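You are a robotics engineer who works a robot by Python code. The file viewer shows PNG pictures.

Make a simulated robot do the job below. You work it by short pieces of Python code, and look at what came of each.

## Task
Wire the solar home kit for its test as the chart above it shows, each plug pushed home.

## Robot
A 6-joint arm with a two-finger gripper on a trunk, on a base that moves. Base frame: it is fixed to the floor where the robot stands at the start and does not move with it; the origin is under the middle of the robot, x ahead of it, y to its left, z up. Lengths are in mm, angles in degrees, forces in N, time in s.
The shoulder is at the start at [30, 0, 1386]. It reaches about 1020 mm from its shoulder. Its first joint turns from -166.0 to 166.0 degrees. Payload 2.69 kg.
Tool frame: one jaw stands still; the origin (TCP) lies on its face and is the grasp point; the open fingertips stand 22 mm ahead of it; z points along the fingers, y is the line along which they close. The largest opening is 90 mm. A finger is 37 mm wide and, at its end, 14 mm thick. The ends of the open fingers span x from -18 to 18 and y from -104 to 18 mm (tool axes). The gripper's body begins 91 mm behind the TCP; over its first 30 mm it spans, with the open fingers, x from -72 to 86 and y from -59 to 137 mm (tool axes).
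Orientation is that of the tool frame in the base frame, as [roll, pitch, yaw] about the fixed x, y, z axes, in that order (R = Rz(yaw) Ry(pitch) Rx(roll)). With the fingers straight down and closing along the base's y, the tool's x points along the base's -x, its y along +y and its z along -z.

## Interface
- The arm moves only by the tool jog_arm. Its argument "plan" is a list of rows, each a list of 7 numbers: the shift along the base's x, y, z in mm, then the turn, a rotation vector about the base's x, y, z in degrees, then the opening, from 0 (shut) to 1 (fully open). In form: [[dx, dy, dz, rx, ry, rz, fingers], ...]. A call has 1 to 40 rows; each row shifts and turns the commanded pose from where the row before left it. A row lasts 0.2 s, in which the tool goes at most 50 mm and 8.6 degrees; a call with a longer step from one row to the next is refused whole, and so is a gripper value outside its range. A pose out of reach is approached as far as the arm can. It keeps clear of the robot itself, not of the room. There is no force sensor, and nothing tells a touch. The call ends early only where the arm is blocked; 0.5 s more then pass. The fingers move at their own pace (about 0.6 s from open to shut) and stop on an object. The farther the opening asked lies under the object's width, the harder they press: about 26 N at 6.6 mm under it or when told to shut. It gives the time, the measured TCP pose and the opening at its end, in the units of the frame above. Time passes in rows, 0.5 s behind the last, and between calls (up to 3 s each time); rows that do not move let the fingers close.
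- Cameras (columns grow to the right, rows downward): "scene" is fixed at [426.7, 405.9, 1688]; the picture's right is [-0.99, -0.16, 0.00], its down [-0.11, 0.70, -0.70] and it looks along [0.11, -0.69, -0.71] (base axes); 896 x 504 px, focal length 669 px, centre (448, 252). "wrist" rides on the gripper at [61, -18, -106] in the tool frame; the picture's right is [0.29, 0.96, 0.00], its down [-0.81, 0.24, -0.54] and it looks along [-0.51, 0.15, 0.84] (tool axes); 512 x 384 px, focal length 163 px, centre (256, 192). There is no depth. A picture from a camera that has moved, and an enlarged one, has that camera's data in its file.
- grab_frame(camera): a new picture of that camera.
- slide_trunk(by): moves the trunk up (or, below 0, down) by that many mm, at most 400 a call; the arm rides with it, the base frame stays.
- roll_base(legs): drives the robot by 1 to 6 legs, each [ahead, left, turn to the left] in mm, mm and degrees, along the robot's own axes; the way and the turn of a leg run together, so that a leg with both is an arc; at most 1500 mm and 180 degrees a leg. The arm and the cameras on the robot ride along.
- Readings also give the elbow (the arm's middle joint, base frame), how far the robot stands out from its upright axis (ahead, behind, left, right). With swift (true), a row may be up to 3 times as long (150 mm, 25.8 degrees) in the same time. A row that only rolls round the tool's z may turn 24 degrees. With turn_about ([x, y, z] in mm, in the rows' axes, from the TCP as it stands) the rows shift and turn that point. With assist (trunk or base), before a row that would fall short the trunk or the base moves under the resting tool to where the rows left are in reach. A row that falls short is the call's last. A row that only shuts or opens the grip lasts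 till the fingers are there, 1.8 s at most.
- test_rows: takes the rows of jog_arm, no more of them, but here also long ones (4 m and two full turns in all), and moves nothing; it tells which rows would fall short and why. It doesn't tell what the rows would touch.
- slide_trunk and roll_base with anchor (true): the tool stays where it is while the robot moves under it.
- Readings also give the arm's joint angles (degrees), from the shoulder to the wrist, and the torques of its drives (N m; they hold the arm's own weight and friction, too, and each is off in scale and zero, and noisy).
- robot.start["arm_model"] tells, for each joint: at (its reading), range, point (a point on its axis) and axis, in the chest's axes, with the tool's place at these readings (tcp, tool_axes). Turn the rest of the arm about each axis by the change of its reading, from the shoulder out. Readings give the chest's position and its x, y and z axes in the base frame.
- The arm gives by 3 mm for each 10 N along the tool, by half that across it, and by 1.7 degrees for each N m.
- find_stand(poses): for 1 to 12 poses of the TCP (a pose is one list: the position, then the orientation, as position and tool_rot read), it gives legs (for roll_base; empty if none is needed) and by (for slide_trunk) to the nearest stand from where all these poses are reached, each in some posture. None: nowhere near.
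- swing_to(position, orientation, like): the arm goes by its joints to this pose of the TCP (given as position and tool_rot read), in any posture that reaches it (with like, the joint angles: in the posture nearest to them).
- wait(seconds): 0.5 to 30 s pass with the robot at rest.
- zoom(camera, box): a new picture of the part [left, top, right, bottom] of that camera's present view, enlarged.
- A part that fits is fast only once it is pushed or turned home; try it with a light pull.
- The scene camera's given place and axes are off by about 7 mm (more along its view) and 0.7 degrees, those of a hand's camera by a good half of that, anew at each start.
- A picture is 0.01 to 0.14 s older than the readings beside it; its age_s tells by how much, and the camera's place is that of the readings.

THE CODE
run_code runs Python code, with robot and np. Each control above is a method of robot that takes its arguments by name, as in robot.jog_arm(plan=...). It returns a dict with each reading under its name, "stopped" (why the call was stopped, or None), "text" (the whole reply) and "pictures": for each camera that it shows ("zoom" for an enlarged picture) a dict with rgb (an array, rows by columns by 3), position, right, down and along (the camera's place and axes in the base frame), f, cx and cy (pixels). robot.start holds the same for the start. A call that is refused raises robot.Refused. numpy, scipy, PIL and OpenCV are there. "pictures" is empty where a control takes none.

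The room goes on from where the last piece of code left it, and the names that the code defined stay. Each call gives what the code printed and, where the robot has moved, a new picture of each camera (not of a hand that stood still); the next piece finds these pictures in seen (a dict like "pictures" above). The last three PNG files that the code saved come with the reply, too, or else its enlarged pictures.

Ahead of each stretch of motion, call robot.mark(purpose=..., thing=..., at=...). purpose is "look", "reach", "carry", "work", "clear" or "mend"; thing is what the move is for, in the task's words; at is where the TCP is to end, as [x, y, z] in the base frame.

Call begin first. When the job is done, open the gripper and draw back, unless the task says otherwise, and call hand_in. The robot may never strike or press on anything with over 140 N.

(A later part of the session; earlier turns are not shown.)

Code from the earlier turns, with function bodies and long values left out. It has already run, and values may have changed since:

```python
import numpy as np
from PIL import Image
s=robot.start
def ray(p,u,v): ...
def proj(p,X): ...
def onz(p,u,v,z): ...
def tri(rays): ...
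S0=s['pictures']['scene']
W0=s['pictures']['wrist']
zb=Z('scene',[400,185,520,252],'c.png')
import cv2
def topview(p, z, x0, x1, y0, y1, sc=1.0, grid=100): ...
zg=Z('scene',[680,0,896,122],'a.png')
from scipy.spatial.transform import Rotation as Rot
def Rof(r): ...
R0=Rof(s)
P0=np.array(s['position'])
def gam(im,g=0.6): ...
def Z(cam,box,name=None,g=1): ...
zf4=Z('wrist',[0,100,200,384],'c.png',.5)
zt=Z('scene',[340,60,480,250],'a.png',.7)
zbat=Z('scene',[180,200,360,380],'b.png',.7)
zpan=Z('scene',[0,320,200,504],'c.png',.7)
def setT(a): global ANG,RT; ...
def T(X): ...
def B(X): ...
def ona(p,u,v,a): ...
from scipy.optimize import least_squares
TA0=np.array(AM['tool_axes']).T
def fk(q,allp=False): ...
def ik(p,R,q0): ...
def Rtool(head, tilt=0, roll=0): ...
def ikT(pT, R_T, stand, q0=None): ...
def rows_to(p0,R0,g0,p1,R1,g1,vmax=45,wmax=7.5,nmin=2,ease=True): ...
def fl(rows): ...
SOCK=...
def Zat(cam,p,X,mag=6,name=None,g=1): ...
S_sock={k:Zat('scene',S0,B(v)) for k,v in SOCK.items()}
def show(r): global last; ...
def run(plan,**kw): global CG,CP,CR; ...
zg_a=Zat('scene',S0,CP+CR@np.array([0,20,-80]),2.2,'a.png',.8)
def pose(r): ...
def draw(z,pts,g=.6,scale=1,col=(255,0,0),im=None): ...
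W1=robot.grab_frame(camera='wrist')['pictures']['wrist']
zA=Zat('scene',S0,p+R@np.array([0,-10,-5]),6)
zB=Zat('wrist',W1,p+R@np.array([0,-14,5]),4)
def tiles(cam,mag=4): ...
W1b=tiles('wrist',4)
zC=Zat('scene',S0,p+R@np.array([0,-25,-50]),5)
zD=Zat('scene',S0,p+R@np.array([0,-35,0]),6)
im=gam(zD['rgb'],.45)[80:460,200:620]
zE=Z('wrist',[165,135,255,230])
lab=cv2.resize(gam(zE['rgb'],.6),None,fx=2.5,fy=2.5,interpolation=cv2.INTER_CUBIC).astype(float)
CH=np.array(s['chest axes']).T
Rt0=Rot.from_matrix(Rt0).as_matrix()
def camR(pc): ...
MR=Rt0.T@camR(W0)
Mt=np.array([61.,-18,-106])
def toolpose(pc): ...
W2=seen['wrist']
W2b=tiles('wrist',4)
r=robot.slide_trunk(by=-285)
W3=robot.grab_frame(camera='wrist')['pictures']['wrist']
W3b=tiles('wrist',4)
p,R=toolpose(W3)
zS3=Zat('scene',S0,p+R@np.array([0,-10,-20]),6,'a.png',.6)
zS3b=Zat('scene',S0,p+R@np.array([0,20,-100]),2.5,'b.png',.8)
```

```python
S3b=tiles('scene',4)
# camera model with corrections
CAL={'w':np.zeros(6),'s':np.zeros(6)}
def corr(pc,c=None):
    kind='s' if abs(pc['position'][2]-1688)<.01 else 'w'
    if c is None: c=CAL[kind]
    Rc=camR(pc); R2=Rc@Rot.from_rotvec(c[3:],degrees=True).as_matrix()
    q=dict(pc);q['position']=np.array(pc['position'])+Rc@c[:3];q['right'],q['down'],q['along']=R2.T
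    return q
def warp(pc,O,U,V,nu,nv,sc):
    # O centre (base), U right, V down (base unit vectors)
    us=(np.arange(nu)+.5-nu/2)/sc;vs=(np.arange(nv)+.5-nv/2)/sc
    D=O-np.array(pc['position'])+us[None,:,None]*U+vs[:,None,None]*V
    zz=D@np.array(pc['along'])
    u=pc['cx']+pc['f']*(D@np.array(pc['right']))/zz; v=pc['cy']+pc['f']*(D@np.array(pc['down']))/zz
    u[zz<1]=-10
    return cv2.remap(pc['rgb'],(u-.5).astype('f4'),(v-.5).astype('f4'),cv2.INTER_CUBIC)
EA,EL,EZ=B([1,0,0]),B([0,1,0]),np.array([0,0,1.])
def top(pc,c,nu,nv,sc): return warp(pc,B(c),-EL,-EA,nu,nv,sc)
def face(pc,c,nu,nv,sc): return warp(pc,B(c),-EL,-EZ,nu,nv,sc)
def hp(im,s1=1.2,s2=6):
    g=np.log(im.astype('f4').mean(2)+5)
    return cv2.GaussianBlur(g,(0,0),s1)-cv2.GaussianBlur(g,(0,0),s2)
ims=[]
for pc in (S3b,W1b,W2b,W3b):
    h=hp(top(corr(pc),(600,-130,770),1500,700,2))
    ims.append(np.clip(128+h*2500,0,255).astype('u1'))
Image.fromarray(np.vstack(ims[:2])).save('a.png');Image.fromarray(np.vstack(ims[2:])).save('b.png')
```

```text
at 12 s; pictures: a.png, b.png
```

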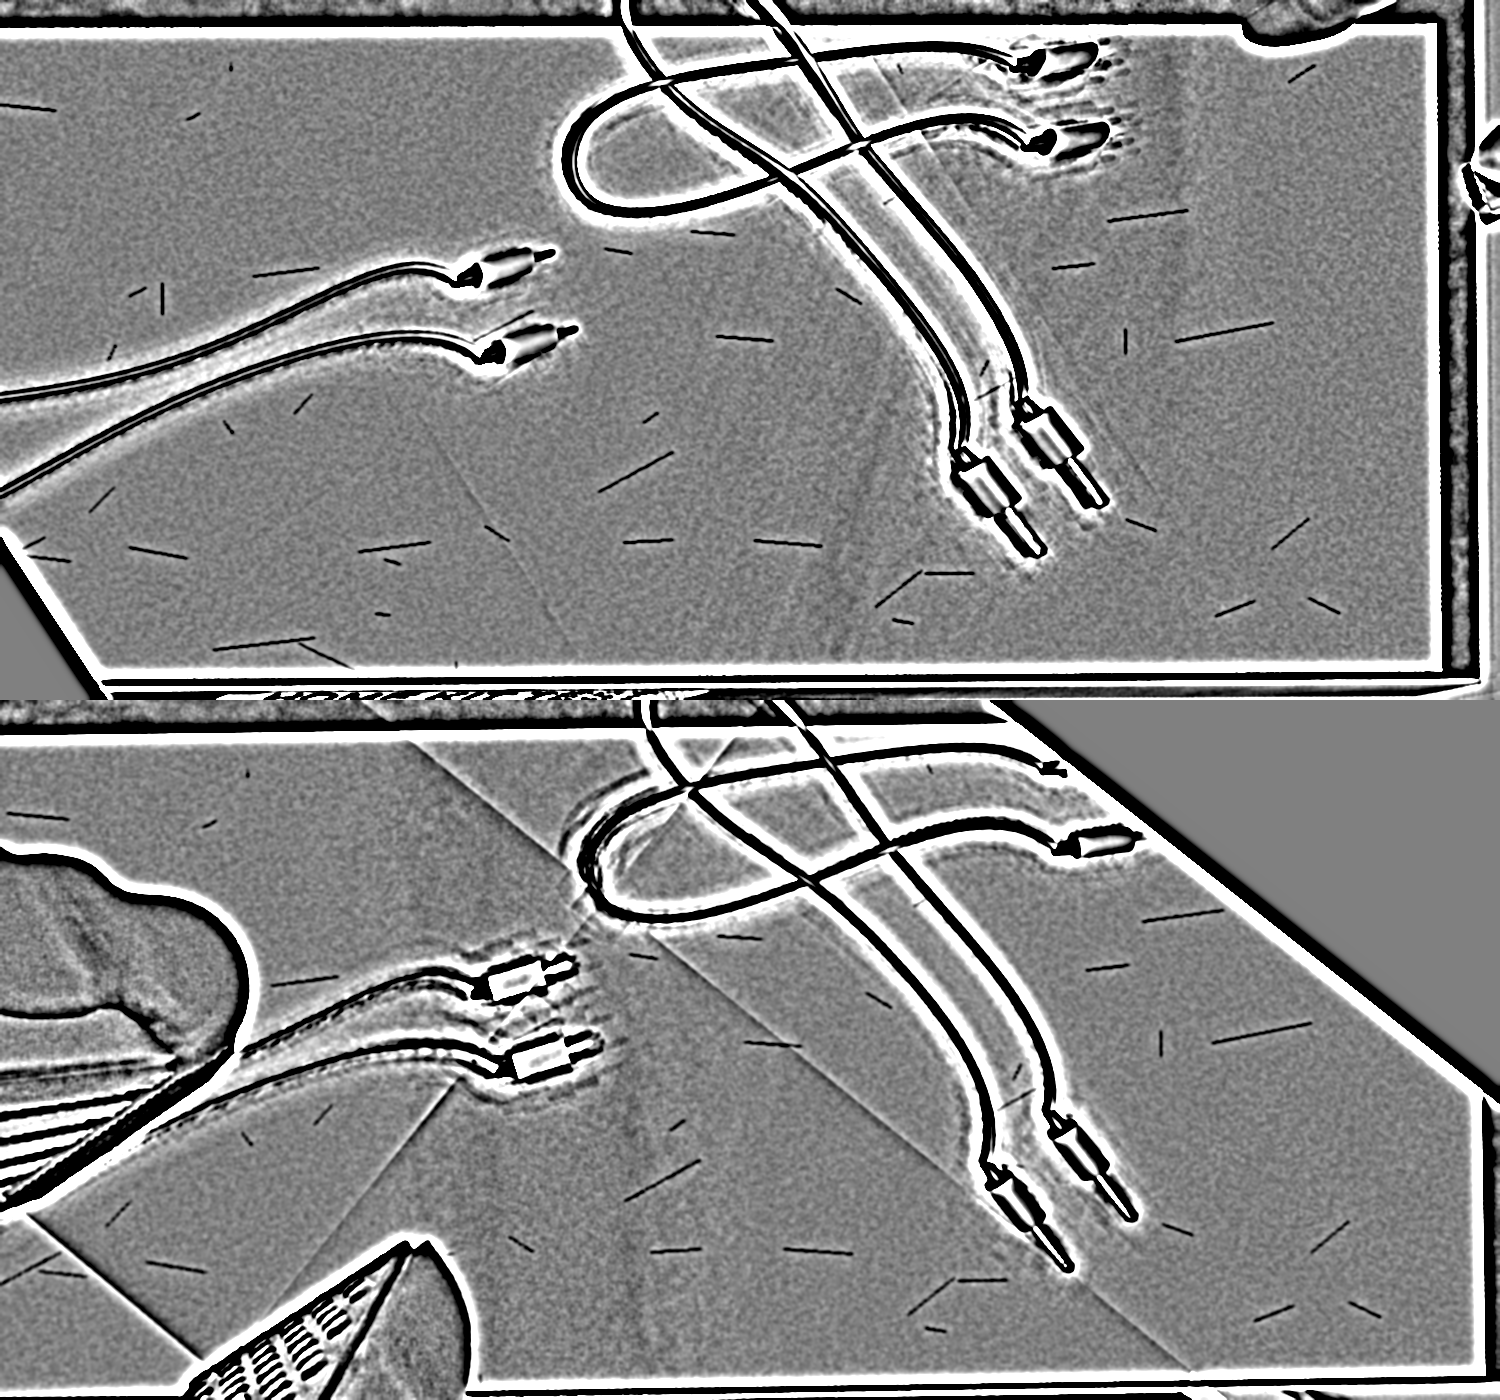

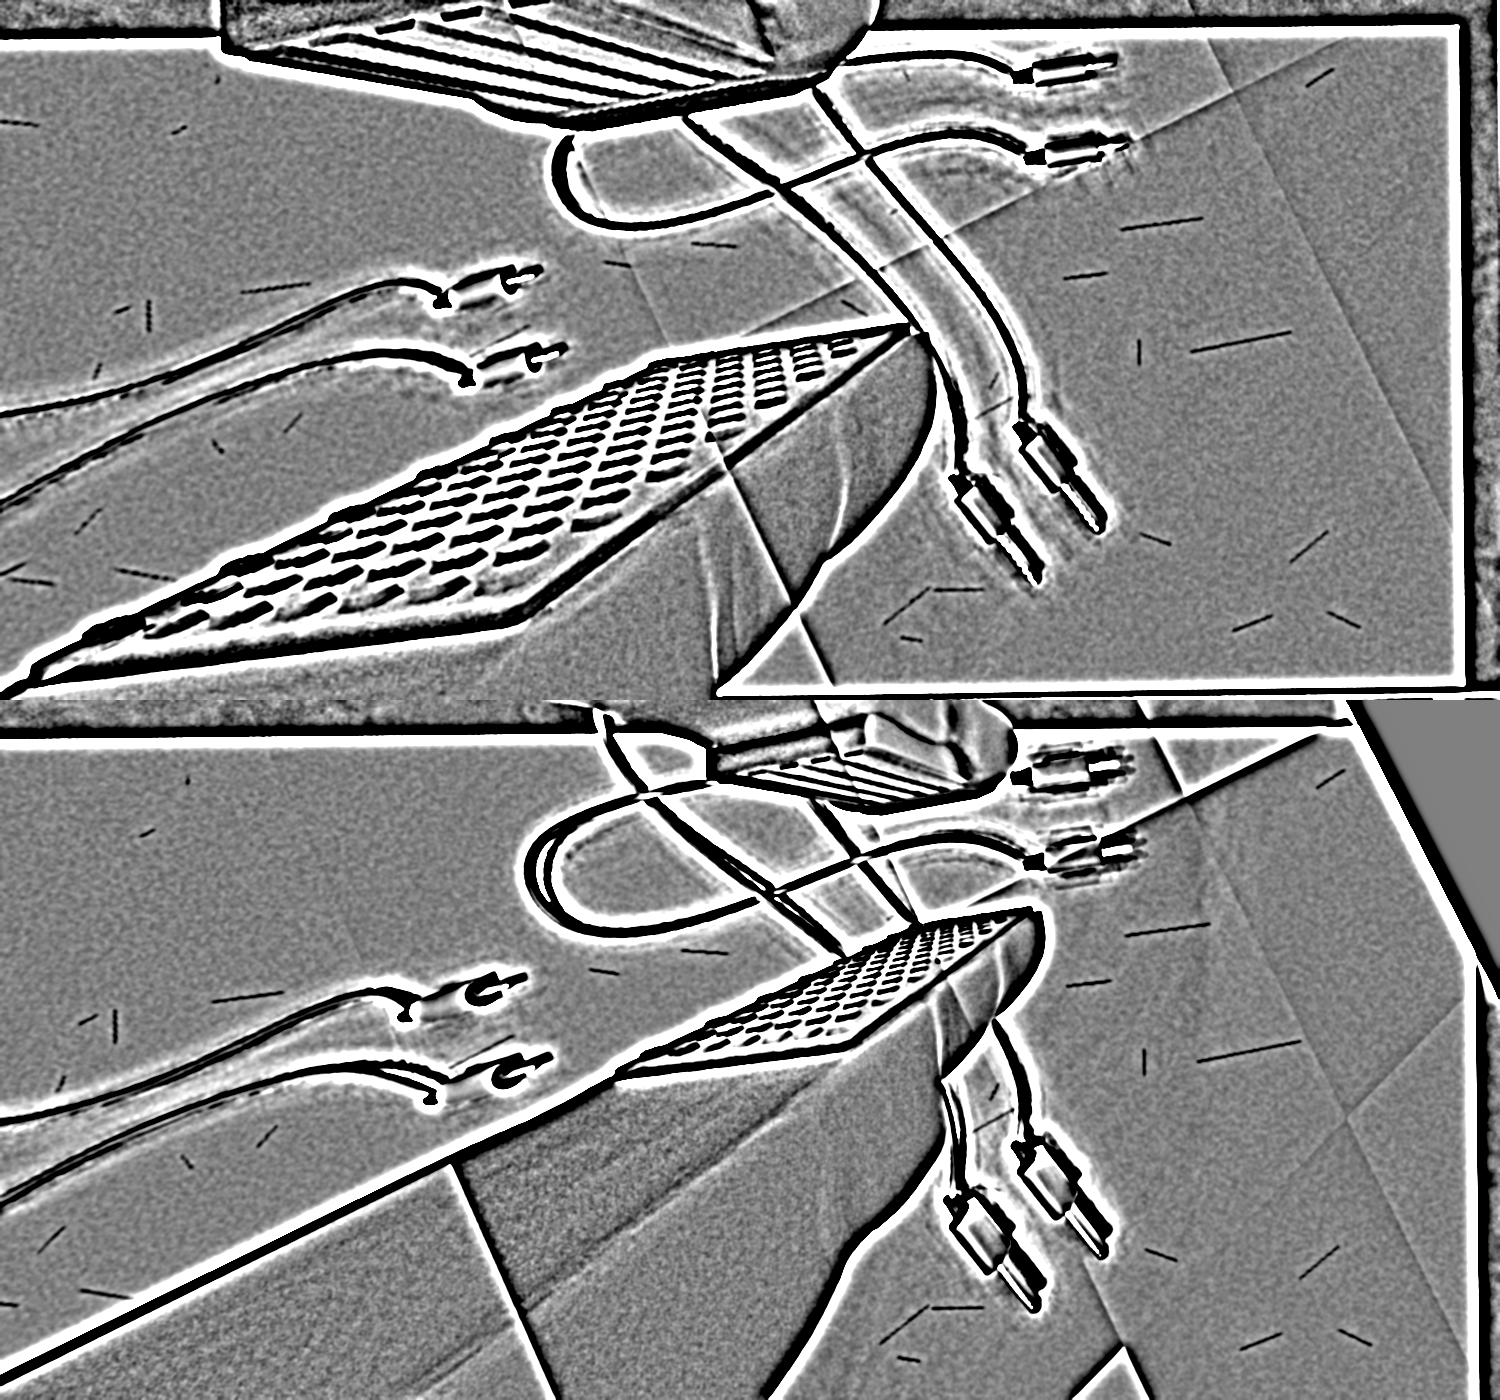

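```python
segs=[(1289,81,1314,66),(1108,221,1188,211),(1053,268,1094,264),(1176,341,1273,323),(1126,330,1126,353),(1126,519,1156,530),(1272,548,1309,519),(1216,616,1254,601),(1309,598,1339,613),(926,573,973,573),(876,607,922,571),(893,620,913,623),(754,540,821,546),(624,542,672,540),(599,491,673,452),(644,422,657,413),(716,336,773,341),(836,289,861,303),(692,231,734,235),(605,249,632,253),(485,527,509,541),(359,551,430,542),(295,412,312,395),(224,422,233,433),(253,276,319,268),(162,284,162,314),(130,296,146,288),(188,119,199,114),(90,512,114,489),(130,547,187,558),(214,650,314,638)]
SCR=[]
for a,b,c,d in segs:
    u,v=(a+c)/2,(b+d)/2
    X=B((600-(v-350)/2,-130-(u-750)/2,770))
    SCR.append((proj(S3b,X),abs(c-a)/2+8,abs(d-b)/2+8))
ZM=770.
def subpix(m):
    j,i=np.unravel_index(np.argmax(m),m.shape)
    if not(0<i<m.shape[1]-1 and 0<j<m.shape[0]-1): return i,j,0
    dx=(m[j,i-1]-m[j,i+1])/(2*(m[j,i-1]-2*m[j,i]+m[j,i+1]));dy=(m[j-1,i]-m[j+1,i])/(2*(m[j-1,i]-2*m[j,i]+m[j+1,i]))
    return i+dx,j+dy,m[j,i]
def match_scr(pc,search=5,thr=.6,sc=3):
    out={}
    Sc=corr(S3b);Pc=corr(pc)
    for k,(uv,wl,wa) in enumerate(SCR):
        X=onz(Sc,*uv,ZM)
        q=proj(Pc,X)
        if (X-Pc['position'])@Pc['along']<10 or not(5<q[0]<pc['rgb'].shape[1]-5 and 5<q[1]<pc['rgb'].shape[0]-5): continue
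        nu,nv=int(wl*sc),int(wa*sc);m=int(search*sc)
        t=np.clip(hp(top(Sc,T(X),nu+40,nv+40,sc),1.5,8)[20:-20,20:-20],-.05,.05)
        im=np.clip(hp(top(Pc,T(X),nu+2*m+40,nv+2*m+40,sc),1.5,8)[20:-20,20:-20],-.05,.05)
        i,j,v=subpix(cv2.matchTemplate(im,t,cv2.TM_CCOEFF_NORMED))
        if v>thr: out[k]=proj(Pc,X-EL*(i-m)/sc-EA*(j-m)/sc)
    return out
VIEWS=[W1b,W2b,W3b]
OBS=[match_scr(v,30,.6) for v in VIEWS]
print([len(o) for o in OBS])
def ba(VIEWS,OBS,sp=.15,sr=.02,fs=1.0,verbose=True):
    n=len(VIEWS)
    def f(x):
        Sc=corr(S3b,x[6:12]);res=[]
        X={k:onz(Sc,*SCR[k][0],x[12]) for k in range(len(SCR))}
        for i,(v,o) in enumerate(zip(VIEWS,OBS)):
            Pc=corr(v,x[:6]+x[13+6*i:19+6*i])
            for k,uv in o.items():
                res+=list((proj(Pc,X[k])-uv)/Pc['f']*650/.4)
        pri=np.r_[x[:3]/3,x[3:6]/.35,x[6:9]/6,x[9:12]/.6,(x[13:].reshape(-1,6)/np.array([sp]*3+[sr]*3)).ravel()]
        return np.r_[res,pri]
    r=least_squares(f,np.r_[CAL['w'],CAL['s'],ZM,np.zeros(6*n)],loss='soft_l1',f_scale=fs*2)
    J=r.jac;sd=np.sqrt(np.diag(np.linalg.inv(J.T@J)))
    nr=2*sum(len(o) for o in OBS)
    if verbose:
        print('w',r.x[:6],'sd',sd[:6]);print('s',r.x[6:12],'sd',sd[6:12]);print('zm',r.x[12],sd[12]);print(r.x[13:].reshape(-1,6));print('med res',np.median(abs(r.fun[:nr]))*.4,'max',abs(r.fun[:nr]).max()*.4)
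    return r.x
x=ba(VIEWS,OBS);CAL['w']=x[:6];CAL['s']=x[6:12];ZM=x[12]
OBS=[match_scr(v,4,.6) for v in VIEWS];print([len(o) for o in OBS])
x=ba(VIEWS,OBS);CAL['w']=x[:6];CAL['s']=x[6:12];ZM=x[12]
x2=ba(VIEWS,OBS,1.,.2)
```

```text
[26, 23, 21]
w [-8.39  0.61 -0.4   0.27  0.17  0.19] sd [1.48 2.33 2.68 0.03 0.09 0.17]
s [-1.7  -6.34  9.31  0.45  0.14 -0.25] sd [2.17 2.55 2.65 0.02 0.13 0.13]
zm 786.1997991872587 2.8448194232862405
[[-0.01  0.11 -0.15 -0.01 -0.02  0.08]
 [ 0.14 -0.18  0.14  0.03  0.03 -0.01]
 [-0.14  0.06  0.01 -0.02 -0.01 -0.03]]
med res 0.13011029338618552 max 0.8244728527916747
[26, 23, 21]
w [-8.91  0.46 -0.3   0.28  0.19  0.18] sd [1.47 2.32 2.69 0.03 0.09 0.17]
s [-1.65 -7.17  8.74  0.4   0.12 -0.26] sd [2.16 2.56 2.63 0.02 0.13 0.13]
zm 785.8946754128804 2.844163445611651
[[-0.01  0.1  -0.14 -0.01 -0.01  0.09]
 [ 0.13 -0.16  0.14  0.02  0.03 -0.01]
 [-0.13  0.05 -0.   -0.01 -0.01 -0.03]]
med res 0.12218221227357412 max 0.7455286474717024
w [-4.12  0.59  0.    0.19  0.15  0.21] sd [2.96 2.6  2.72 0.12 0.14 0.21]
s [ 2.81 -6.84  7.8   0.39  0.13 -0.24] sd [3.64 2.79 3.84 0.03 0.15 0.16]
zm 785.8483741940205 3.2974082283704265
[[-0.61  1.01 -0.33 -0.03 -0.01  0.11]
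 [ 0.32 -1.13  0.4   0.02  0.05 -0.01]
 [-0.11  0.15 -0.07  0.08  0.01 -0.03]]
med res 0.12258321964080776 max 0.6895457231114246
at 12 s; pictures: none, as the robot has not moved
```

```python
x=x2;CAL['w']=x[:6];CAL['s']=x[6:12];ZM=x[12]
c1=x[:6]+x[13:19]
zDc=corr(zD);zEc=corr(zE,c1)
def sD(u,v): return ray(zDc,200+u/2.5,80+v/2.5)
def wE(u,v): return ray(zEc,u/2.5,v/2.5)
# tool frame of view 1, from the corrected camera with the mean mount
def toolpose_c(pc,c):
    Pc=corr(pc,c);Rc=camR(Pc)
    Rm=MR@Rot.from_rotvec(CAL['w'][3:],degrees=True).as_matrix();tm=Mt+MR@CAL['w'][:3]
    R=Rc@Rm.T
    return Pc['position']-R@tm,R
p1,R1=toolpose_c(W1,c1)
F={'padtop+x':((514,95),(547,500)),'padtop-x':((503,322),(503,882)),'base-x':((440,343),(425,860)),'fixpad-x':((977,806),(1085,605)),'base+x':((458,99),(465,462))}
for k,(a,b) in F.items():
    X,e=tri([sD(*a),wE(*b)]);print(k,R1.T@(X-p1),np.round(e,2))
def onplane(r,axis,val,p,R):
    o=R.T@(r[0]-p);d=R.T@r[1];return o+d*(val-o[axis])/d[axis]
for xx in (14,16,18):
    print('x',xx,'fixpad+x',onplane(wE(1197,279),0,xx,p1,R1),'finger+x',onplane(wE(1221,258),0,xx,p1,R1),'ridgetip+x',onplane(wE(760,287),0,xx,p1,R1),'tip pad',onplane(wE(819,240),0,xx,p1,R1))
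    print('   finger-x',onplane(sD(996,826),0,-xx,p1,R1),'ridgetip-x',onplane(sD(582,617),0,-xx,p1,R1),'lobe',onplane(sD(490,783),0,-xx,p1,R1),'tip pad',onplane(sD(630,700),0,-xx,p1,R1),onplane(sD(585,748),0,-xx,p1,R1),'hinge',onplane(ray(corr(zC),447/1.5,279/1.5),0,-xx,p1,R1))
```

```text
padtop+x [ 13.59 -35.85 -36.07] [0.29 0.29]
padtop-x [-12.15 -35.52 -36.26] [0.18 0.18]
base-x [-13.04 -40.28 -34.94] [0.13 0.13]
fixpad-x [-15.47  -0.41  12.43] [0.04 0.04]
base+x [ 14.07 -40.17 -35.23] [0.21 0.21]
x 14 fixpad+x [14.    0.24 16.85] finger+x [14.    2.7  23.15] ridgetip+x [ 14.   -30.83  -6.27] tip pad [ 14.   -28.42   3.97]
   finger-x [-14.     1.05  16.18] ridgetip-x [-14.   -30.79  -6.99] lobe [-14.   -39.02  11.31] tip pad [-14.   -27.48   2.08] [-14.   -31.29   7.4 ] hinge [-14.   -48.87 -92.38]
x 16 fixpad+x [16.   -0.73 11.42] finger+x [16.    1.62 17.44] ridgetip+x [ 16.   -30.44 -10.69] tip pad [ 16.   -28.13  -0.9 ]
   finger-x [-16.     1.11  14.13] ridgetip-x [-16.   -30.62  -8.96] lobe [-16.   -38.82   9.29] tip pad [-16.   -27.32   0.08] [-16.   -31.11   5.39] hinge [-16.   -48.64 -94.04]
x 18 fixpad+x [18.   -1.71  5.98] finger+x [18.    0.54 11.73] ridgetip+x [ 18.   -30.04 -15.1 ] tip pad [ 18.   -27.84  -5.76]
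   finger-x [-18.     1.17  12.09] ridgetip-x [-18.   -30.44 -10.92] lobe [-18.   -38.62   7.26] tip pad [-18.   -27.16  -1.91] [-18.   -30.94   3.37] hinge [-18.  -48.4 -95.7]
at 12 s; pictures: none, as the robot has not moved
```

```python
c3=x[:6]+x[25:31]
p3,R3=toolpose_c(W3,c3);print(T(p3),'view dir scene in tool1',R1.T@ray(zDc,400,300)[1],'tool3',R3.T@ray(corr(zS3),350,350)[1])
zF=Zat('scene',corr(S0),p3+R3@np.array([0,-20,0]),10)
zFc=corr(zF)
def enh(im,lo=50,k=2.2,g=.5): return np.clip((gam(im,g).astype(float)-lo)*k,0,255).astype('u1')
im=enh(cv2.resize(zF['rgb'],None,fx=1.6,fy=1.6,interpolation=cv2.INTER_CUBIC),70,3)
pts=[(xx,-27.3,0) for xx in (-16,0,16)]+[(xx,-30.7,-7) for xx in (-13,13)]+[(xx,-35.7,-36) for xx in (-13,13)]+[(xx,1,12) for xx in (-18,18)]+[(xx,-39,9.5) for xx in (-16,0,16)]
Image.fromarray(draw(zFc,[p3+R3@np.array(t) for t in pts],scale=1.6,im=im.copy())).save('a.png')
im=enh(cv2.resize(zf4['rgb'][:200,:250],None,fx=4,fy=4,interpolation=cv2.INTER_CUBIC),60,2.5)
Image.fromarray(im).save('b.png')
zG=Z('wrist',[195,138,235,228])
Image.fromarray(enh(cv2.resize(zG['rgb'],None,fx=2.5,fy=2.5,interpolation=cv2.INTER_CUBIC),50,3.5)).save('c.png')
```

```text
[ 698.8  -280.93  916.29] view dir scene in tool1 [ 0.72 -0.07  0.69] tool3 [ 0.64 -0.29  0.72]
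at 12 s; pictures: a.png, b.png, c.png
```

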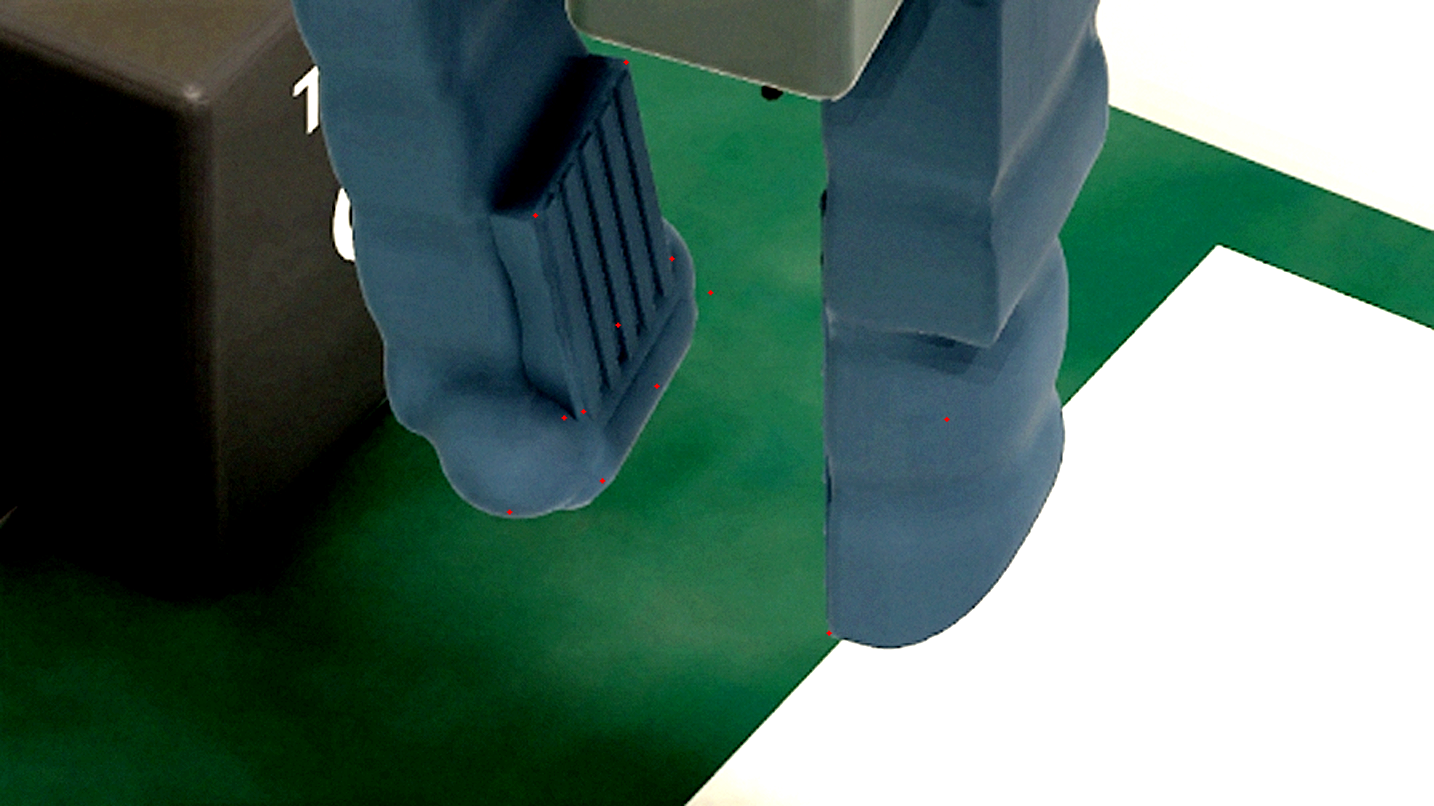

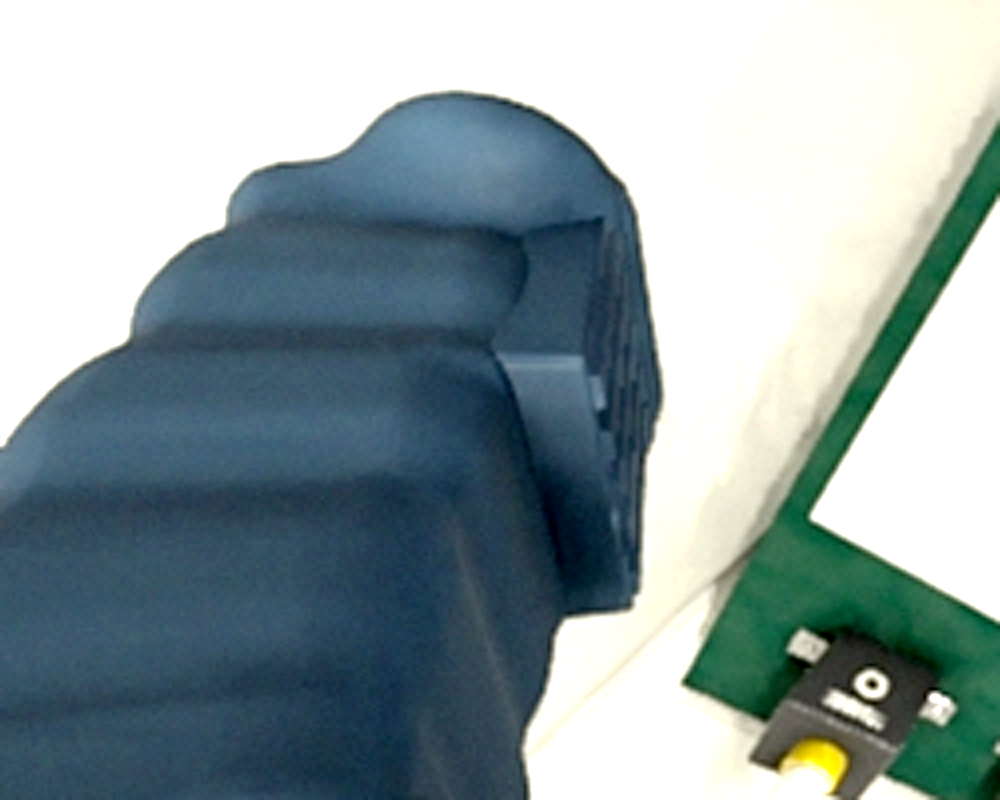

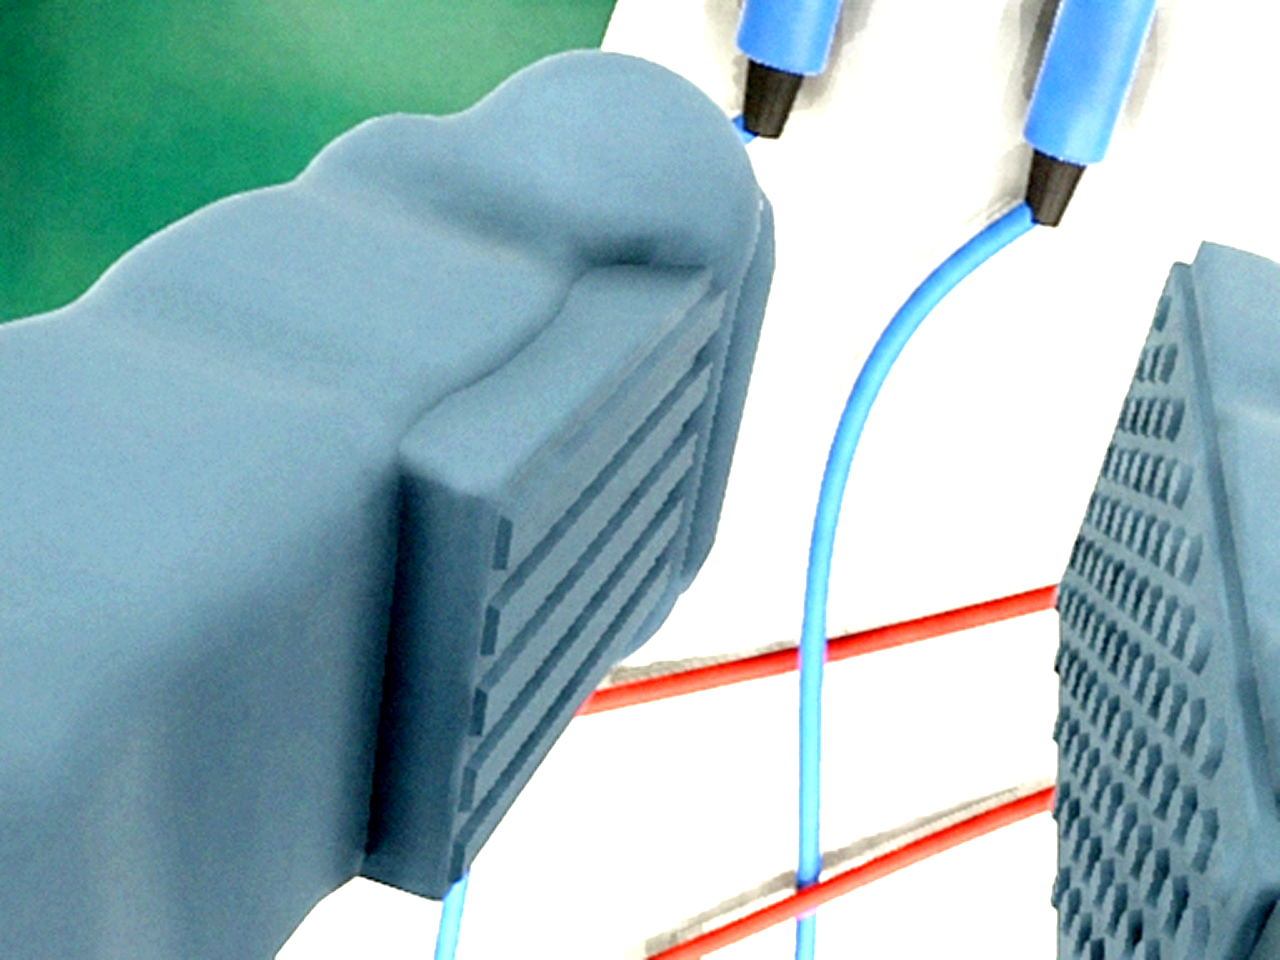

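```python
p0,R0c=toolpose_c(W0,CAL['w'])
c2=x[:6]+x[19:25]
def ttri(obs):
    rs=[]
    for pc,(pp,RR),uv in obs:
        o,d=ray(corr(pc),*uv);rs.append((RR.T@(o-pp),RR.T@d))
    X,e=tri(rs);return X,np.round(e,1)
V0=(p0,R0c);V1=(p1,R1);V3=(p3,R3)
print('block bottom -x,-y',ttri([(zC,V1,(664/1.5,386/1.5)),(zS3,V3,(347,200))]))
print('block bottom -x,+y',ttri([(zC,V1,(890/1.5,386/1.5)),(zS3,V3,(453,223)),(zg,V0,(315,156))]))
print('block top -x,+y',ttri([(zC,V1,(888/1.5,180/1.5)),(zS3,V3,(448,130)),(zg,V0,(342,40))]))
print('block top -x,-y',ttri([(zC,V1,(655/1.5,180/1.5)),(zS3,V3,(345,108)),(zg,V0,(335,4))]))
print('pod lens',ttri([(zg_a,V1,(662,255)),(zS3b,V3,(567,355)),(zg,V0,(365,325))]))
print('pod centre',ttri([(zg_a,V1,(642,183)),(zS3b,V3,(569,303)),(zg,V0,(468,218))]))
print('pod hinge',ttri([(zg_a,V1,(593,67)),(zS3b,V3,(540,214)),(zg,V0,(594,8))]))
def boxpts(x0,x1,y0,y1,z0,z1): return [(a,b,c) for a in (x0,x1) for b in (y0,y1) for c in (z0,z1)]
im=gam(zg['rgb'],.6).copy()
zgc=corr(zg)
def line(im,pc,A_,B_,col,scale=1):
    a=proj(pc,A_)*scale-.5;b=proj(pc,B_)*scale-.5
    cv2.line(im,tuple((a*16).astype(int).tolist()),tuple((b*16).astype(int).tolist()),col,1,cv2.LINE_AA,4)
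def dbox(im,pc,V,bx,col,scale=1,Rl=np.eye(3),c=np.zeros(3)):
    P=[V[0]+V[1]@(c+Rl@np.array(t)) for t in boxpts(*bx)]
    for i in range(8):
        for j in (1,2,4):
            if not i&j: line(im,pc,P[i],P[i|j],col,scale)
dbox(im,zgc,V0,(-18,18,0,14,-30,12),(255,0,0))
dbox(im,zgc,V0,(-14,14,-14,14,-24,0),(0,255,0),1,MR,Mt+MR@CAL['w'][:3])
Image.fromarray(im).save('a.png')
# heights of the things, with the corrected scene camera
for n,pc,u,v in [('tubeFL',zt,511,351),('tubeFR',zt,565,301),('bulbFL',zt,381,478),('bulbFR',zt,443,420),('batFL',zbat,393,480),('batFR',zbat,645,234),('panFL',zpan,329,489),('panFR',zpan,482,343),('matB',S0,498,172),('matF',S0,181,503),('tabR',S0,643,222)]:
    print(n,T(onz(corr(pc),u,v,ZM-1)))
W1c=corr(W1b,c1);W3c=corr(W3b,c3)
for n,a,b in [('4',(612,220),(801,187)),('2',(525,303),(711,293)),('sol',(418,405),(621,402)),('batTopFL',(346,335),(503,422)),('batTopBL',(219,266),(317,246)),('legL',(350,235),(462,258)),('legR',(499,108),(620,45))]:
    X,e=tri([ray(corr(zbat),*a),ray(W1c,*b)]);print(n,T(X),np.round(e,1))
for n,a,b in [('pan',(387,376),(429,632)),('pan FR',(463,199),(416,547)),('pan BR',(299,30),(99,421))]:
    X,e=tri([ray(corr(zpan),*a),ray(W1c,*b)]);print(n,T(X),np.round(e,1))
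X,e=tri([ray(corr(zt),412,409),ray(W3c,533,635)]);print('bulb',T(X),e)
```

```text
block bottom -x,-y (array([-44.22, -16.73, -98.33]), array([0.4, 0.4]))
block bottom -x,+y (array([-43.39,  14.39, -97.92]), array([0.2, 0.9, 1.1]))
block top -x,+y (array([ -46.73,   14.47, -134.95]), array([1. , 1.1, 2.1]))
block top -x,-y (array([ -43.51,  -16.52, -131.58]), array([1.6, 0.2, 1.4]))
pod lens (array([ -48.88,  124.83, -105.06]), array([0.8, 0.8, 1.6]))
pod centre (array([ -30.44,  115.81, -132.42]), array([1.7, 1.9, 0.9]))
pod hinge (array([ -11.09,   88.9 , -180.35]), array([0.4, 0.5, 0.9]))
tubeFL [ 839.2  -348.22  784.85]
tubeFR [ 838.01 -424.48  784.85]
bulbFL [ 837.55 -177.1   784.85]
bulbFR [ 836.62 -253.15  784.85]
batFL [834.13 185.42 784.85]
batFR [836.23 -42.28 784.85]
panFL [831.83 437.51 784.85]
panFR [831.19 339.84 784.85]
matB [ 761.85 -481.29  784.85]
matF [756.43 395.31 784.85]
tabR [ 440.24 -503.66  784.85]
4 [832.84 -13.54 826.33] [0.1 0.1]
2 [832.72  66.35 825.63] [0. 0.]
sol [831.47 156.61 825.95] [0.2 0.2]
batTopFL [833.42 182.68 913.56] [1. 1.]
batTopBL [931.92 184.85 909.55] [0.2 0.2]
legL [881.99 132.96 917.39] [0. 0.]
legR [882.02  12.43 917.17] [1.1 1.1]
pan [829.42 387.46 825.4 ] [0.3 0.3]
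pan FR [847.39 307.84 869.11] [0.3 0.3]
pan BR [934.21 308.92 950.53] [0. 0.]
bulb [ 834.72 -214.6   825.83] [np.float64(0.0901536527499582), np.float64(0.09015365275013837)]
at 12 s; pictures: a.png
```

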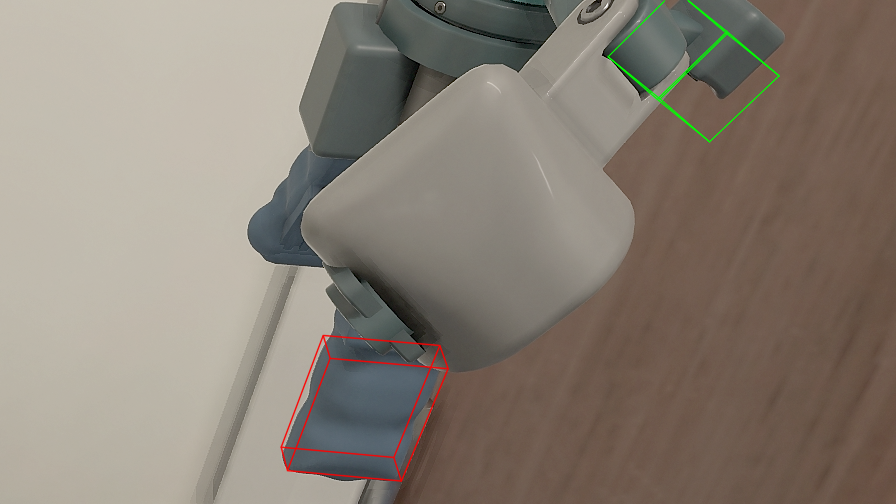

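```python
MT0=CAL['w'][:3]+MR.T@np.array([-0.3,0.4,10.]);print(MT0)
def ba(VIEWS,OBS,sp=.8,sr=.12,verbose=True):
    n=len(VIEWS)
    def f(x):
        Sc=corr(S3b,x[6:12]);res=[]
        X={k:onz(Sc,*SCR[k][0],x[12]) for k in range(len(SCR))}
        for i,(v,o) in enumerate(zip(VIEWS,OBS)):
            Pc=corr(v,x[:6]+x[13+6*i:19+6*i])
            for k,uv in o.items():
                res+=list((proj(Pc,X[k])-uv)/Pc['f']*650/.25)
        pri=np.r_[MR@(x[:3]-MT0)/np.array([.1,.1,.1]),x[3:6]/.35,x[6:9]/10,x[9:12]/.6,(x[13:].reshape(-1,6)/np.array([sp]*3+[sr]*3)).ravel()]
        return np.r_[res,pri]
    r=least_squares(f,np.r_[MT0,CAL['w'][3:],CAL['s'],ZM,np.zeros(6*n)],loss='soft_l1',f_scale=2)
    nr=2*sum(len(o) for o in OBS)
    if verbose:
        print('w',r.x[:6]);print('s',r.x[6:12]);print('zm',r.x[12]);print(r.x[13:].reshape(-1,6));print('med res',np.median(abs(r.fun[:nr]))*.25,'max',abs(r.fun[:nr]).max()*.25)
    return r.x
x=ba(VIEWS,OBS);CAL['w']=x[:6];CAL['s']=x[6:12];ZM=x[12]
c1,c2,c3=[x[:6]+x[13+6*i:19+6*i] for i in range(3)]
W1c,W2c,W3c=corr(W1b,c1),corr(W2b,c2),corr(W3b,c3)
setT(-23.5);EA,EL=B([1,0,0]),B([0,1,0])
def ring(pc,c,sc=8,half=14,dbg=None):
    # centre of the white ring on the face plane through c; returns pixel
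    c=np.array(c,float)
    for it in range(3):
        im=face(pc,c,2*half*sc,2*half*sc,sc);g=im.astype(float).min(2)
        yy,xx=np.mgrid[:g.shape[0],:g.shape[1]];xx=(xx+.5)/sc-half;yy=(yy+.5)/sc-half
        rr=np.hypot(xx,yy)
        def model(q):
            r_=np.hypot(xx-q[0],yy-q[1])
            return q[4]+q[5]/(1+np.exp(np.clip((q[2]-r_)/.3,-50,50)))/(1+np.exp(np.clip((r_-q[3])/.3,-50,50)))
        if it==0:
            t=((rr>5.5)&(rr<9)).astype('f4')[4*sc:-4*sc,4*sc:-4*sc]
            i,j,v=subpix(cv2.matchTemplate(g.astype('f4'),t,cv2.TM_CCOEFF_NORMED));q=[i/sc-4,j/sc-4]
        else:
            m=(rr<11)&(rr>4.3)
            q=least_squares(lambda q:(model(q)-g)[m][::3],[0,0,5.5,9,g.min(),g.max()-g.min()],loss='soft_l1',f_scale=10).x
        c=c+np.array([0,-q[0],-q[1]])
    if dbg is not None: dbg.append(im)
    return proj(pc,B(c)),q
dbg=[]
guess={'4':((612,220),zbat),'3':((569,261),zbat),'2':((525,303),zbat),'1':((479,347),zbat),'sol':((418,405),zbat),'pan':((387,376),zpan),'bulb':((412,409),zt),'tube':((540,287),zt)}
for k,(uv,pc) in guess.items():
    c=T(onz(corr(pc),*uv,ZM+40));Sk=corr(S_sock[k])
    u1,q1=ring(Sk,c,dbg=dbg);rs=[ray(Sk,*u1)]
    for Wc in {'bulb':[W3c,W2c],'tube':[W2c]}.get(k,[W1c]):
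        u2,q2=ring(Wc,c,dbg=dbg);rs.append(ray(Wc,*u2))
    X,e=tri(rs);SOCK[k]=T(X);print(k,T(X),np.round(e,2),'ring radii',q1[2:4])
while len(dbg)%6: dbg.append(dbg[0]*0)
Image.fromarray(np.vstack([np.hstack(dbg[i:i+6]) for i in range(0,len(dbg),6)])).save('a.png')
```

```text
[-3.86 -4.43  8.66]
w [-3.86 -4.43  8.66  0.2   0.15  0.26]
s [ 2.75 -1.   17.13  0.39  0.16 -0.21]
zm 776.633430181846
[[-0.33  0.84 -0.22 -0.03 -0.02  0.1 ]
 [ 0.25 -1.35  0.55 -0.01  0.04 -0.02]
 [-0.2   0.29 -0.38  0.06  0.   -0.05]]
med res 0.11408561007577267 max 0.6964661391878835
4 [832.5  -22.31 816.76] [0.04 0.04] ring radii [6.08 9.56]
3 [832.53  17.73 816.68] [0.05 0.05] ring radii [6.09 9.56]
2 [832.52  57.81 816.71] [0.06 0.06] ring radii [6.09 9.55]
1 [832.6   97.84 816.57] [0.08 0.08] ring radii [6.08 9.55]
sol [832.61 147.93 816.55] [0.09 0.09] ring radii [6.1  9.54]
pan [832.72 378.37 816.37] [0.15 0.15] ring radii [6.13 9.51]
bulb [ 832.56 -222.73  816.65] [0.02 0.07 0.08] ring radii [6.1  9.54]
tube [ 832.56 -393.15  816.58] [0.01 0.01] ring radii [6.09 9.55]
at 12 s; pictures: a.png
```

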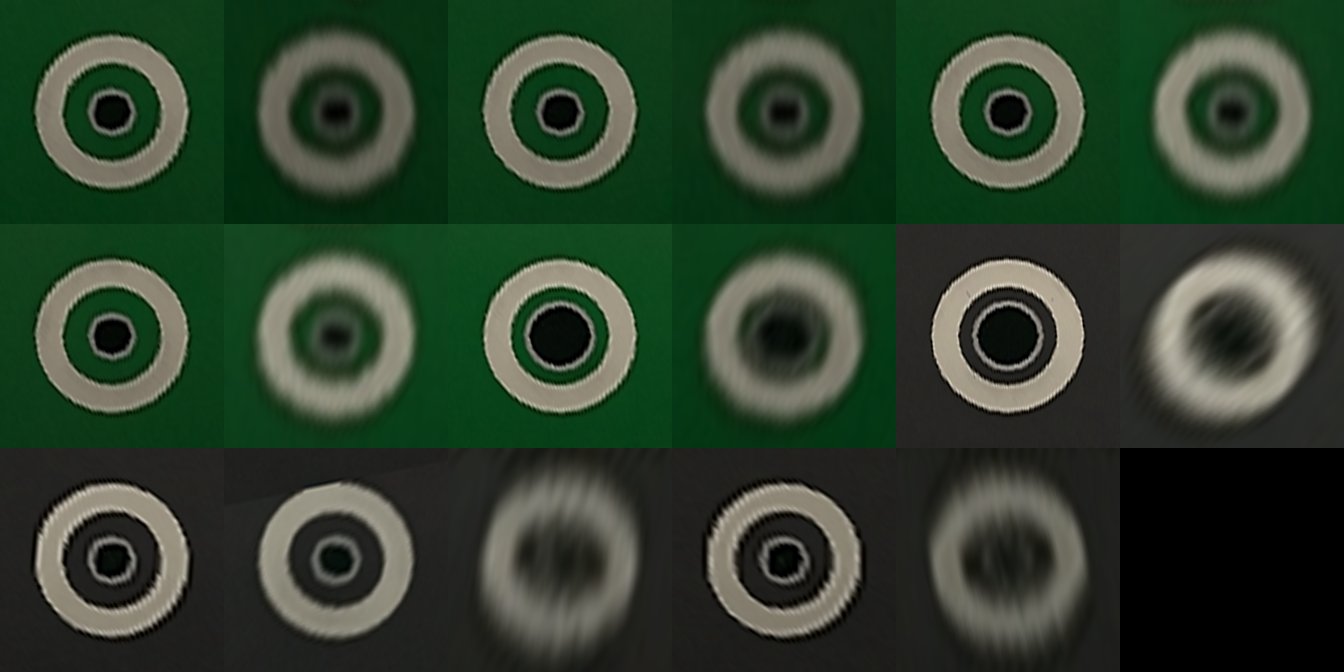

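```python
from scipy.spatial import ConvexHull
def projN(pc,X):
    D=np.asarray(X)-np.array(pc['position']);zz=D@np.array(pc['along'])
    return np.stack([pc['cx']+pc['f']*(D@np.array(pc['right']))/zz,pc['cy']+pc['f']*(D@np.array(pc['down']))/zz],-1)
def revolve(P,d,prof,n=48):
    d=d/np.linalg.norm(d);e1=np.cross(d,[0,0,1.]);e1/=np.linalg.norm(e1);e2=np.cross(d,e1)
    t=np.linspace(0,2*np.pi,n,endpoint=False);C=np.cos(t)[:,None]*e1+np.sin(t)[:,None]*e2
    return np.vstack([P+d*s_+C*r_ for s_,r_ in prof])
def bodyprof(r,L,c=1.0): return [(0,r-c),(-.3*c,r-.3*c),(-c,r),(-L+c,r),(-L+.3*c,r-.3*c),(-L,r-c)]
def pinprof(r,L): return [(0,r),(L-r,r),(L-.5*r,.866*r),(L-.134*r,.5*r),(L,.05)]
def hulld(pc,X,pts):
    h=ConvexHull(projN(pc,X));return (pts@h.equations[:,:2].T+h.equations[:,2]).max(1)
def colmap(im,col):
    f=cv2.GaussianBlur(im.astype('f4'),(0,0),.7);r,g,b=f[...,0],f[...,1],f[...,2];sm=r+g+b+15
    return {'blue':(b-np.maximum(r,g))/sm,'red':(r-np.maximum(g,b))/sm,'yellow':(np.minimum(r,g)-b)/sm}[col]
def contour(pc,col,X,thr):
    m=(colmap(pc['rgb'],col)>thr).astype('u1')
    k=max(3,int(pc['f']/np.linalg.norm(X-pc['position'])*2)|1)
    m=cv2.morphologyEx(m,cv2.MORPH_CLOSE,np.ones((3,3),'u1'));m=cv2.morphologyEx(m,cv2.MORPH_OPEN,cv2.getStructuringElement(cv2.MORPH_ELLIPSE,(k,k)))
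    n,lab,st,cen=cv2.connectedComponentsWithStats(m);u=proj(pc,X)
    dd=[np.hypot(*(np.argwhere(lab==i)[:,::-1]-u).T).min() for i in range(1,n)]
    mm=(lab==1+int(np.argmin(dd))).astype('u1')
    mm=cv2.resize(mm*255,None,fx=4,fy=4,interpolation=cv2.INTER_LINEAR)>127
    c=max(cv2.findContours(mm.astype('u1'),cv2.RETR_EXTERNAL,cv2.CHAIN_APPROX_NONE)[0],key=len)[::4,0]
    return (c+.5)/4
DIM={'blue':[5.6,26,1.75,14],'yellow':[5.6,26,1.75,14],'red':[7.5,27.5,3.17,29]}
THR={'blue':.08,'yellow':.17,'red':.2}
def dirT(h,pt=0): return B([np.cos(np.radians(h))*np.cos(np.radians(pt)),np.sin(np.radians(h))*np.cos(np.radians(pt)),np.sin(np.radians(pt))])
def fitplug(views,col,PT_,h,free=True,onmat=False):
    r,L=DIM[col][:2]
    cs=[contour(v,col,B(PT_)-dirT(h)*L/2,THR[col]) for v in views]
    def f(q):
        X=revolve(B(q[:3]),dirT(q[3],q[4]),bodyprof(q[5],q[6]))
        res=[hulld(v,X,c)/v['f']*np.linalg.norm(B(q[:3])-v['position'])/.15/np.sqrt(len(c)/100) for v,c in zip(views,cs)]
        w=1 if free else 300
        return np.concatenate(res+[[(q[5]-r)*w,(q[6]-L)*w,q[4]*(30 if onmat else .1),(q[2]-ZM-q[5])*(100 if onmat else 0)]])
    q=np.r_[PT_,h,0,r,L]
    for fs in (10,1): q=least_squares(f,q,loss='cauchy',f_scale=fs,diff_step=None,x_scale=1).x
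    return q,cs
def overlay(pc,col,PT_,h,pt=0,cs=None,half=30,out=520,g=.7,cen=0,extra=()):
    r,L,rp,Lp=DIM[col];P=B(PT_);d=dirT(h,pt)
    u=proj(pc,P+d*cen);hw=half*pc['f']/((P-pc['position'])@pc['along']);k=out/2/hw
    M=np.array([[k,0,out/2-k*(u[0]-.5)-.5],[0,k,out/2-k*(u[1]-.5)-.5]])
    im=gam(cv2.warpAffine(pc['rgb'],M,(out,out),flags=cv2.INTER_CUBIC),g).copy()
    tf=lambda p_:(((p_-u)*k+out/2-.5)*16).astype(np.int32)
    for prof in (bodyprof(r,L),pinprof(rp,Lp)):
        p_=projN(pc,revolve(P,d,prof));p_=p_[ConvexHull(p_).vertices]
        # dotted outline
        pp=np.vstack([p_,p_[:1]]);sl=np.r_[0,np.cumsum(np.hypot(*np.diff(pp,axis=0).T))];ss=np.arange(0,sl[-1],7/k)
        for a in tf(np.c_[np.interp(ss,sl,pp[:,0]),np.interp(ss,sl,pp[:,1])]): cv2.circle(im,tuple(a.tolist()),12,(255,0,255),-1,cv2.LINE_AA,4)
    if cs is not None:
        for a in tf(cs[::3]): cv2.circle(im,tuple(a.tolist()),8,(0,255,0),-1,cv2.LINE_AA,4)
    for X in extra: cv2.circle(im,tuple(tf(proj(pc,X)).tolist()),24,(255,0,0),-1,cv2.LINE_AA,4)
    return im
rows=[]
PL={}
for k,uv in {'bL':(455,260),'bR':(589,303)}.items():
    P=T(onz(corr(zb),*uv,ZM+5.6))
    zw_=corr(Zat('wrist',W3c,B(P),6),c3);zs_=corr(zb)
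    q,cs=fitplug([zs_,zw_],'blue',P,-81);print(k,q,q[2]-ZM);PL[k]=q
    DIM['blue'][:2]=q[5:7]
    rows.append(np.hstack([overlay(v,'blue',q[:3],q[3],q[4],c) for v,c in zip([zs_,zw_],cs)]))
Image.fromarray(np.vstack(rows)).save('a.png')
```

```text
bL [ 666.   -188.83  914.4  -101.77   37.76    4.96   20.27] 137.76610033494705
bR [ 631.3  -190.62  917.31 -100.29   38.89    4.93   20.14] 140.67436714428698
at 12 s; pictures: a.png
```

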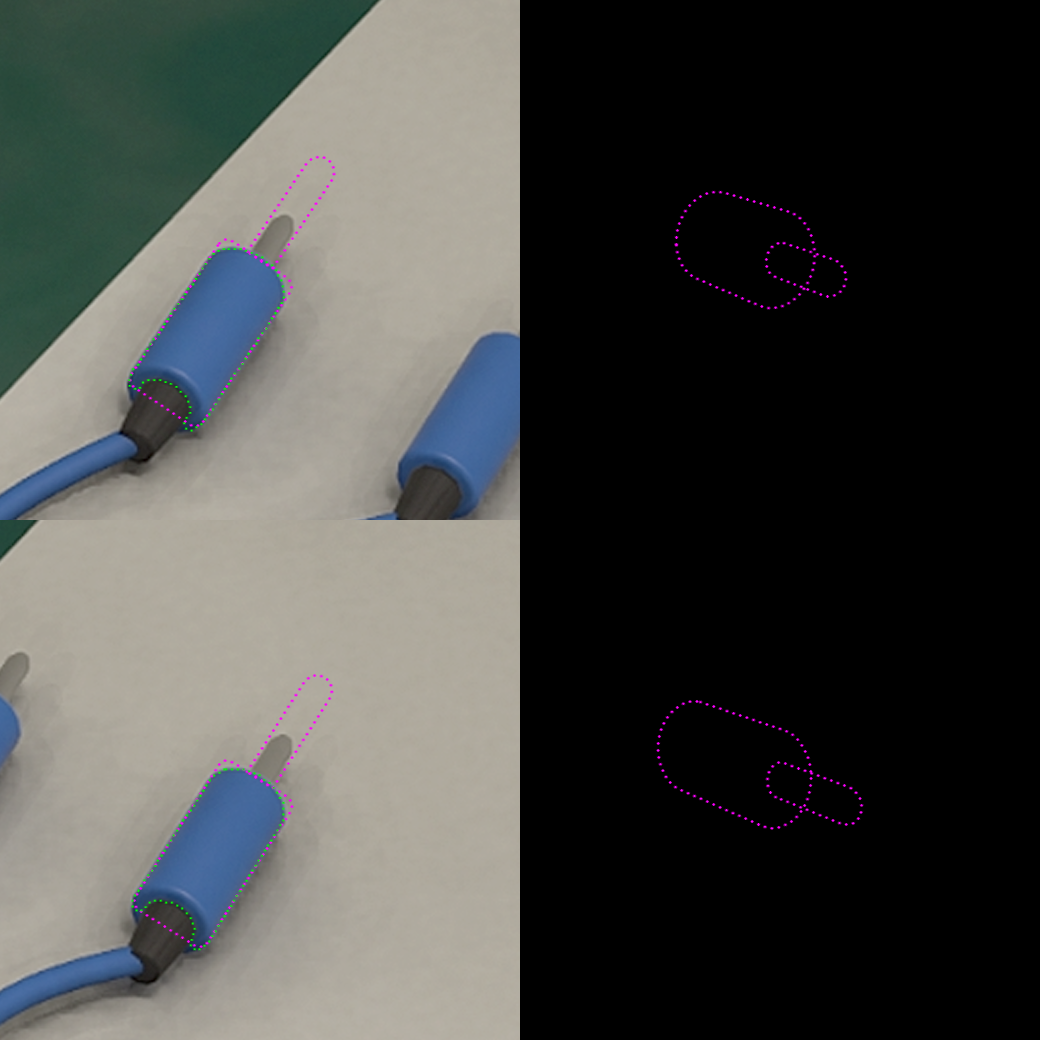

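```python
DIM['blue']=[5.6,26,1.75,14]
rows=[]
for k,uv in {'bL':(455,260),'bR':(589,303)}.items():
    P=T(onz(corr(zb),*uv,ZM+5.6))
    zw_=corr(Zat('wrist',corr(W3,c3),B(P),6),c3);zs_=corr(zb)
    q,cs=fitplug([zs_,zw_],'blue',P,-81);print(k,q,q[2]-ZM);PL[k]=q
    DIM['blue'][:2]=q[5:7]
    rows.append(np.hstack([overlay(v,'blue',q[:3],q[3],q[4],c) for v,c in zip([zs_,zw_],cs)]))
Image.fromarray(np.vstack(rows)).save('a.png')
```

```text
bL [ 739.87 -308.25  783.21  -82.47    1.01    5.84   25.9 ] 6.574879719599835
bR [ 701.16 -313.62  782.91  -82.12    1.09    5.81   26.04] 6.277872307543589
at 12 s; pictures: a.png
```

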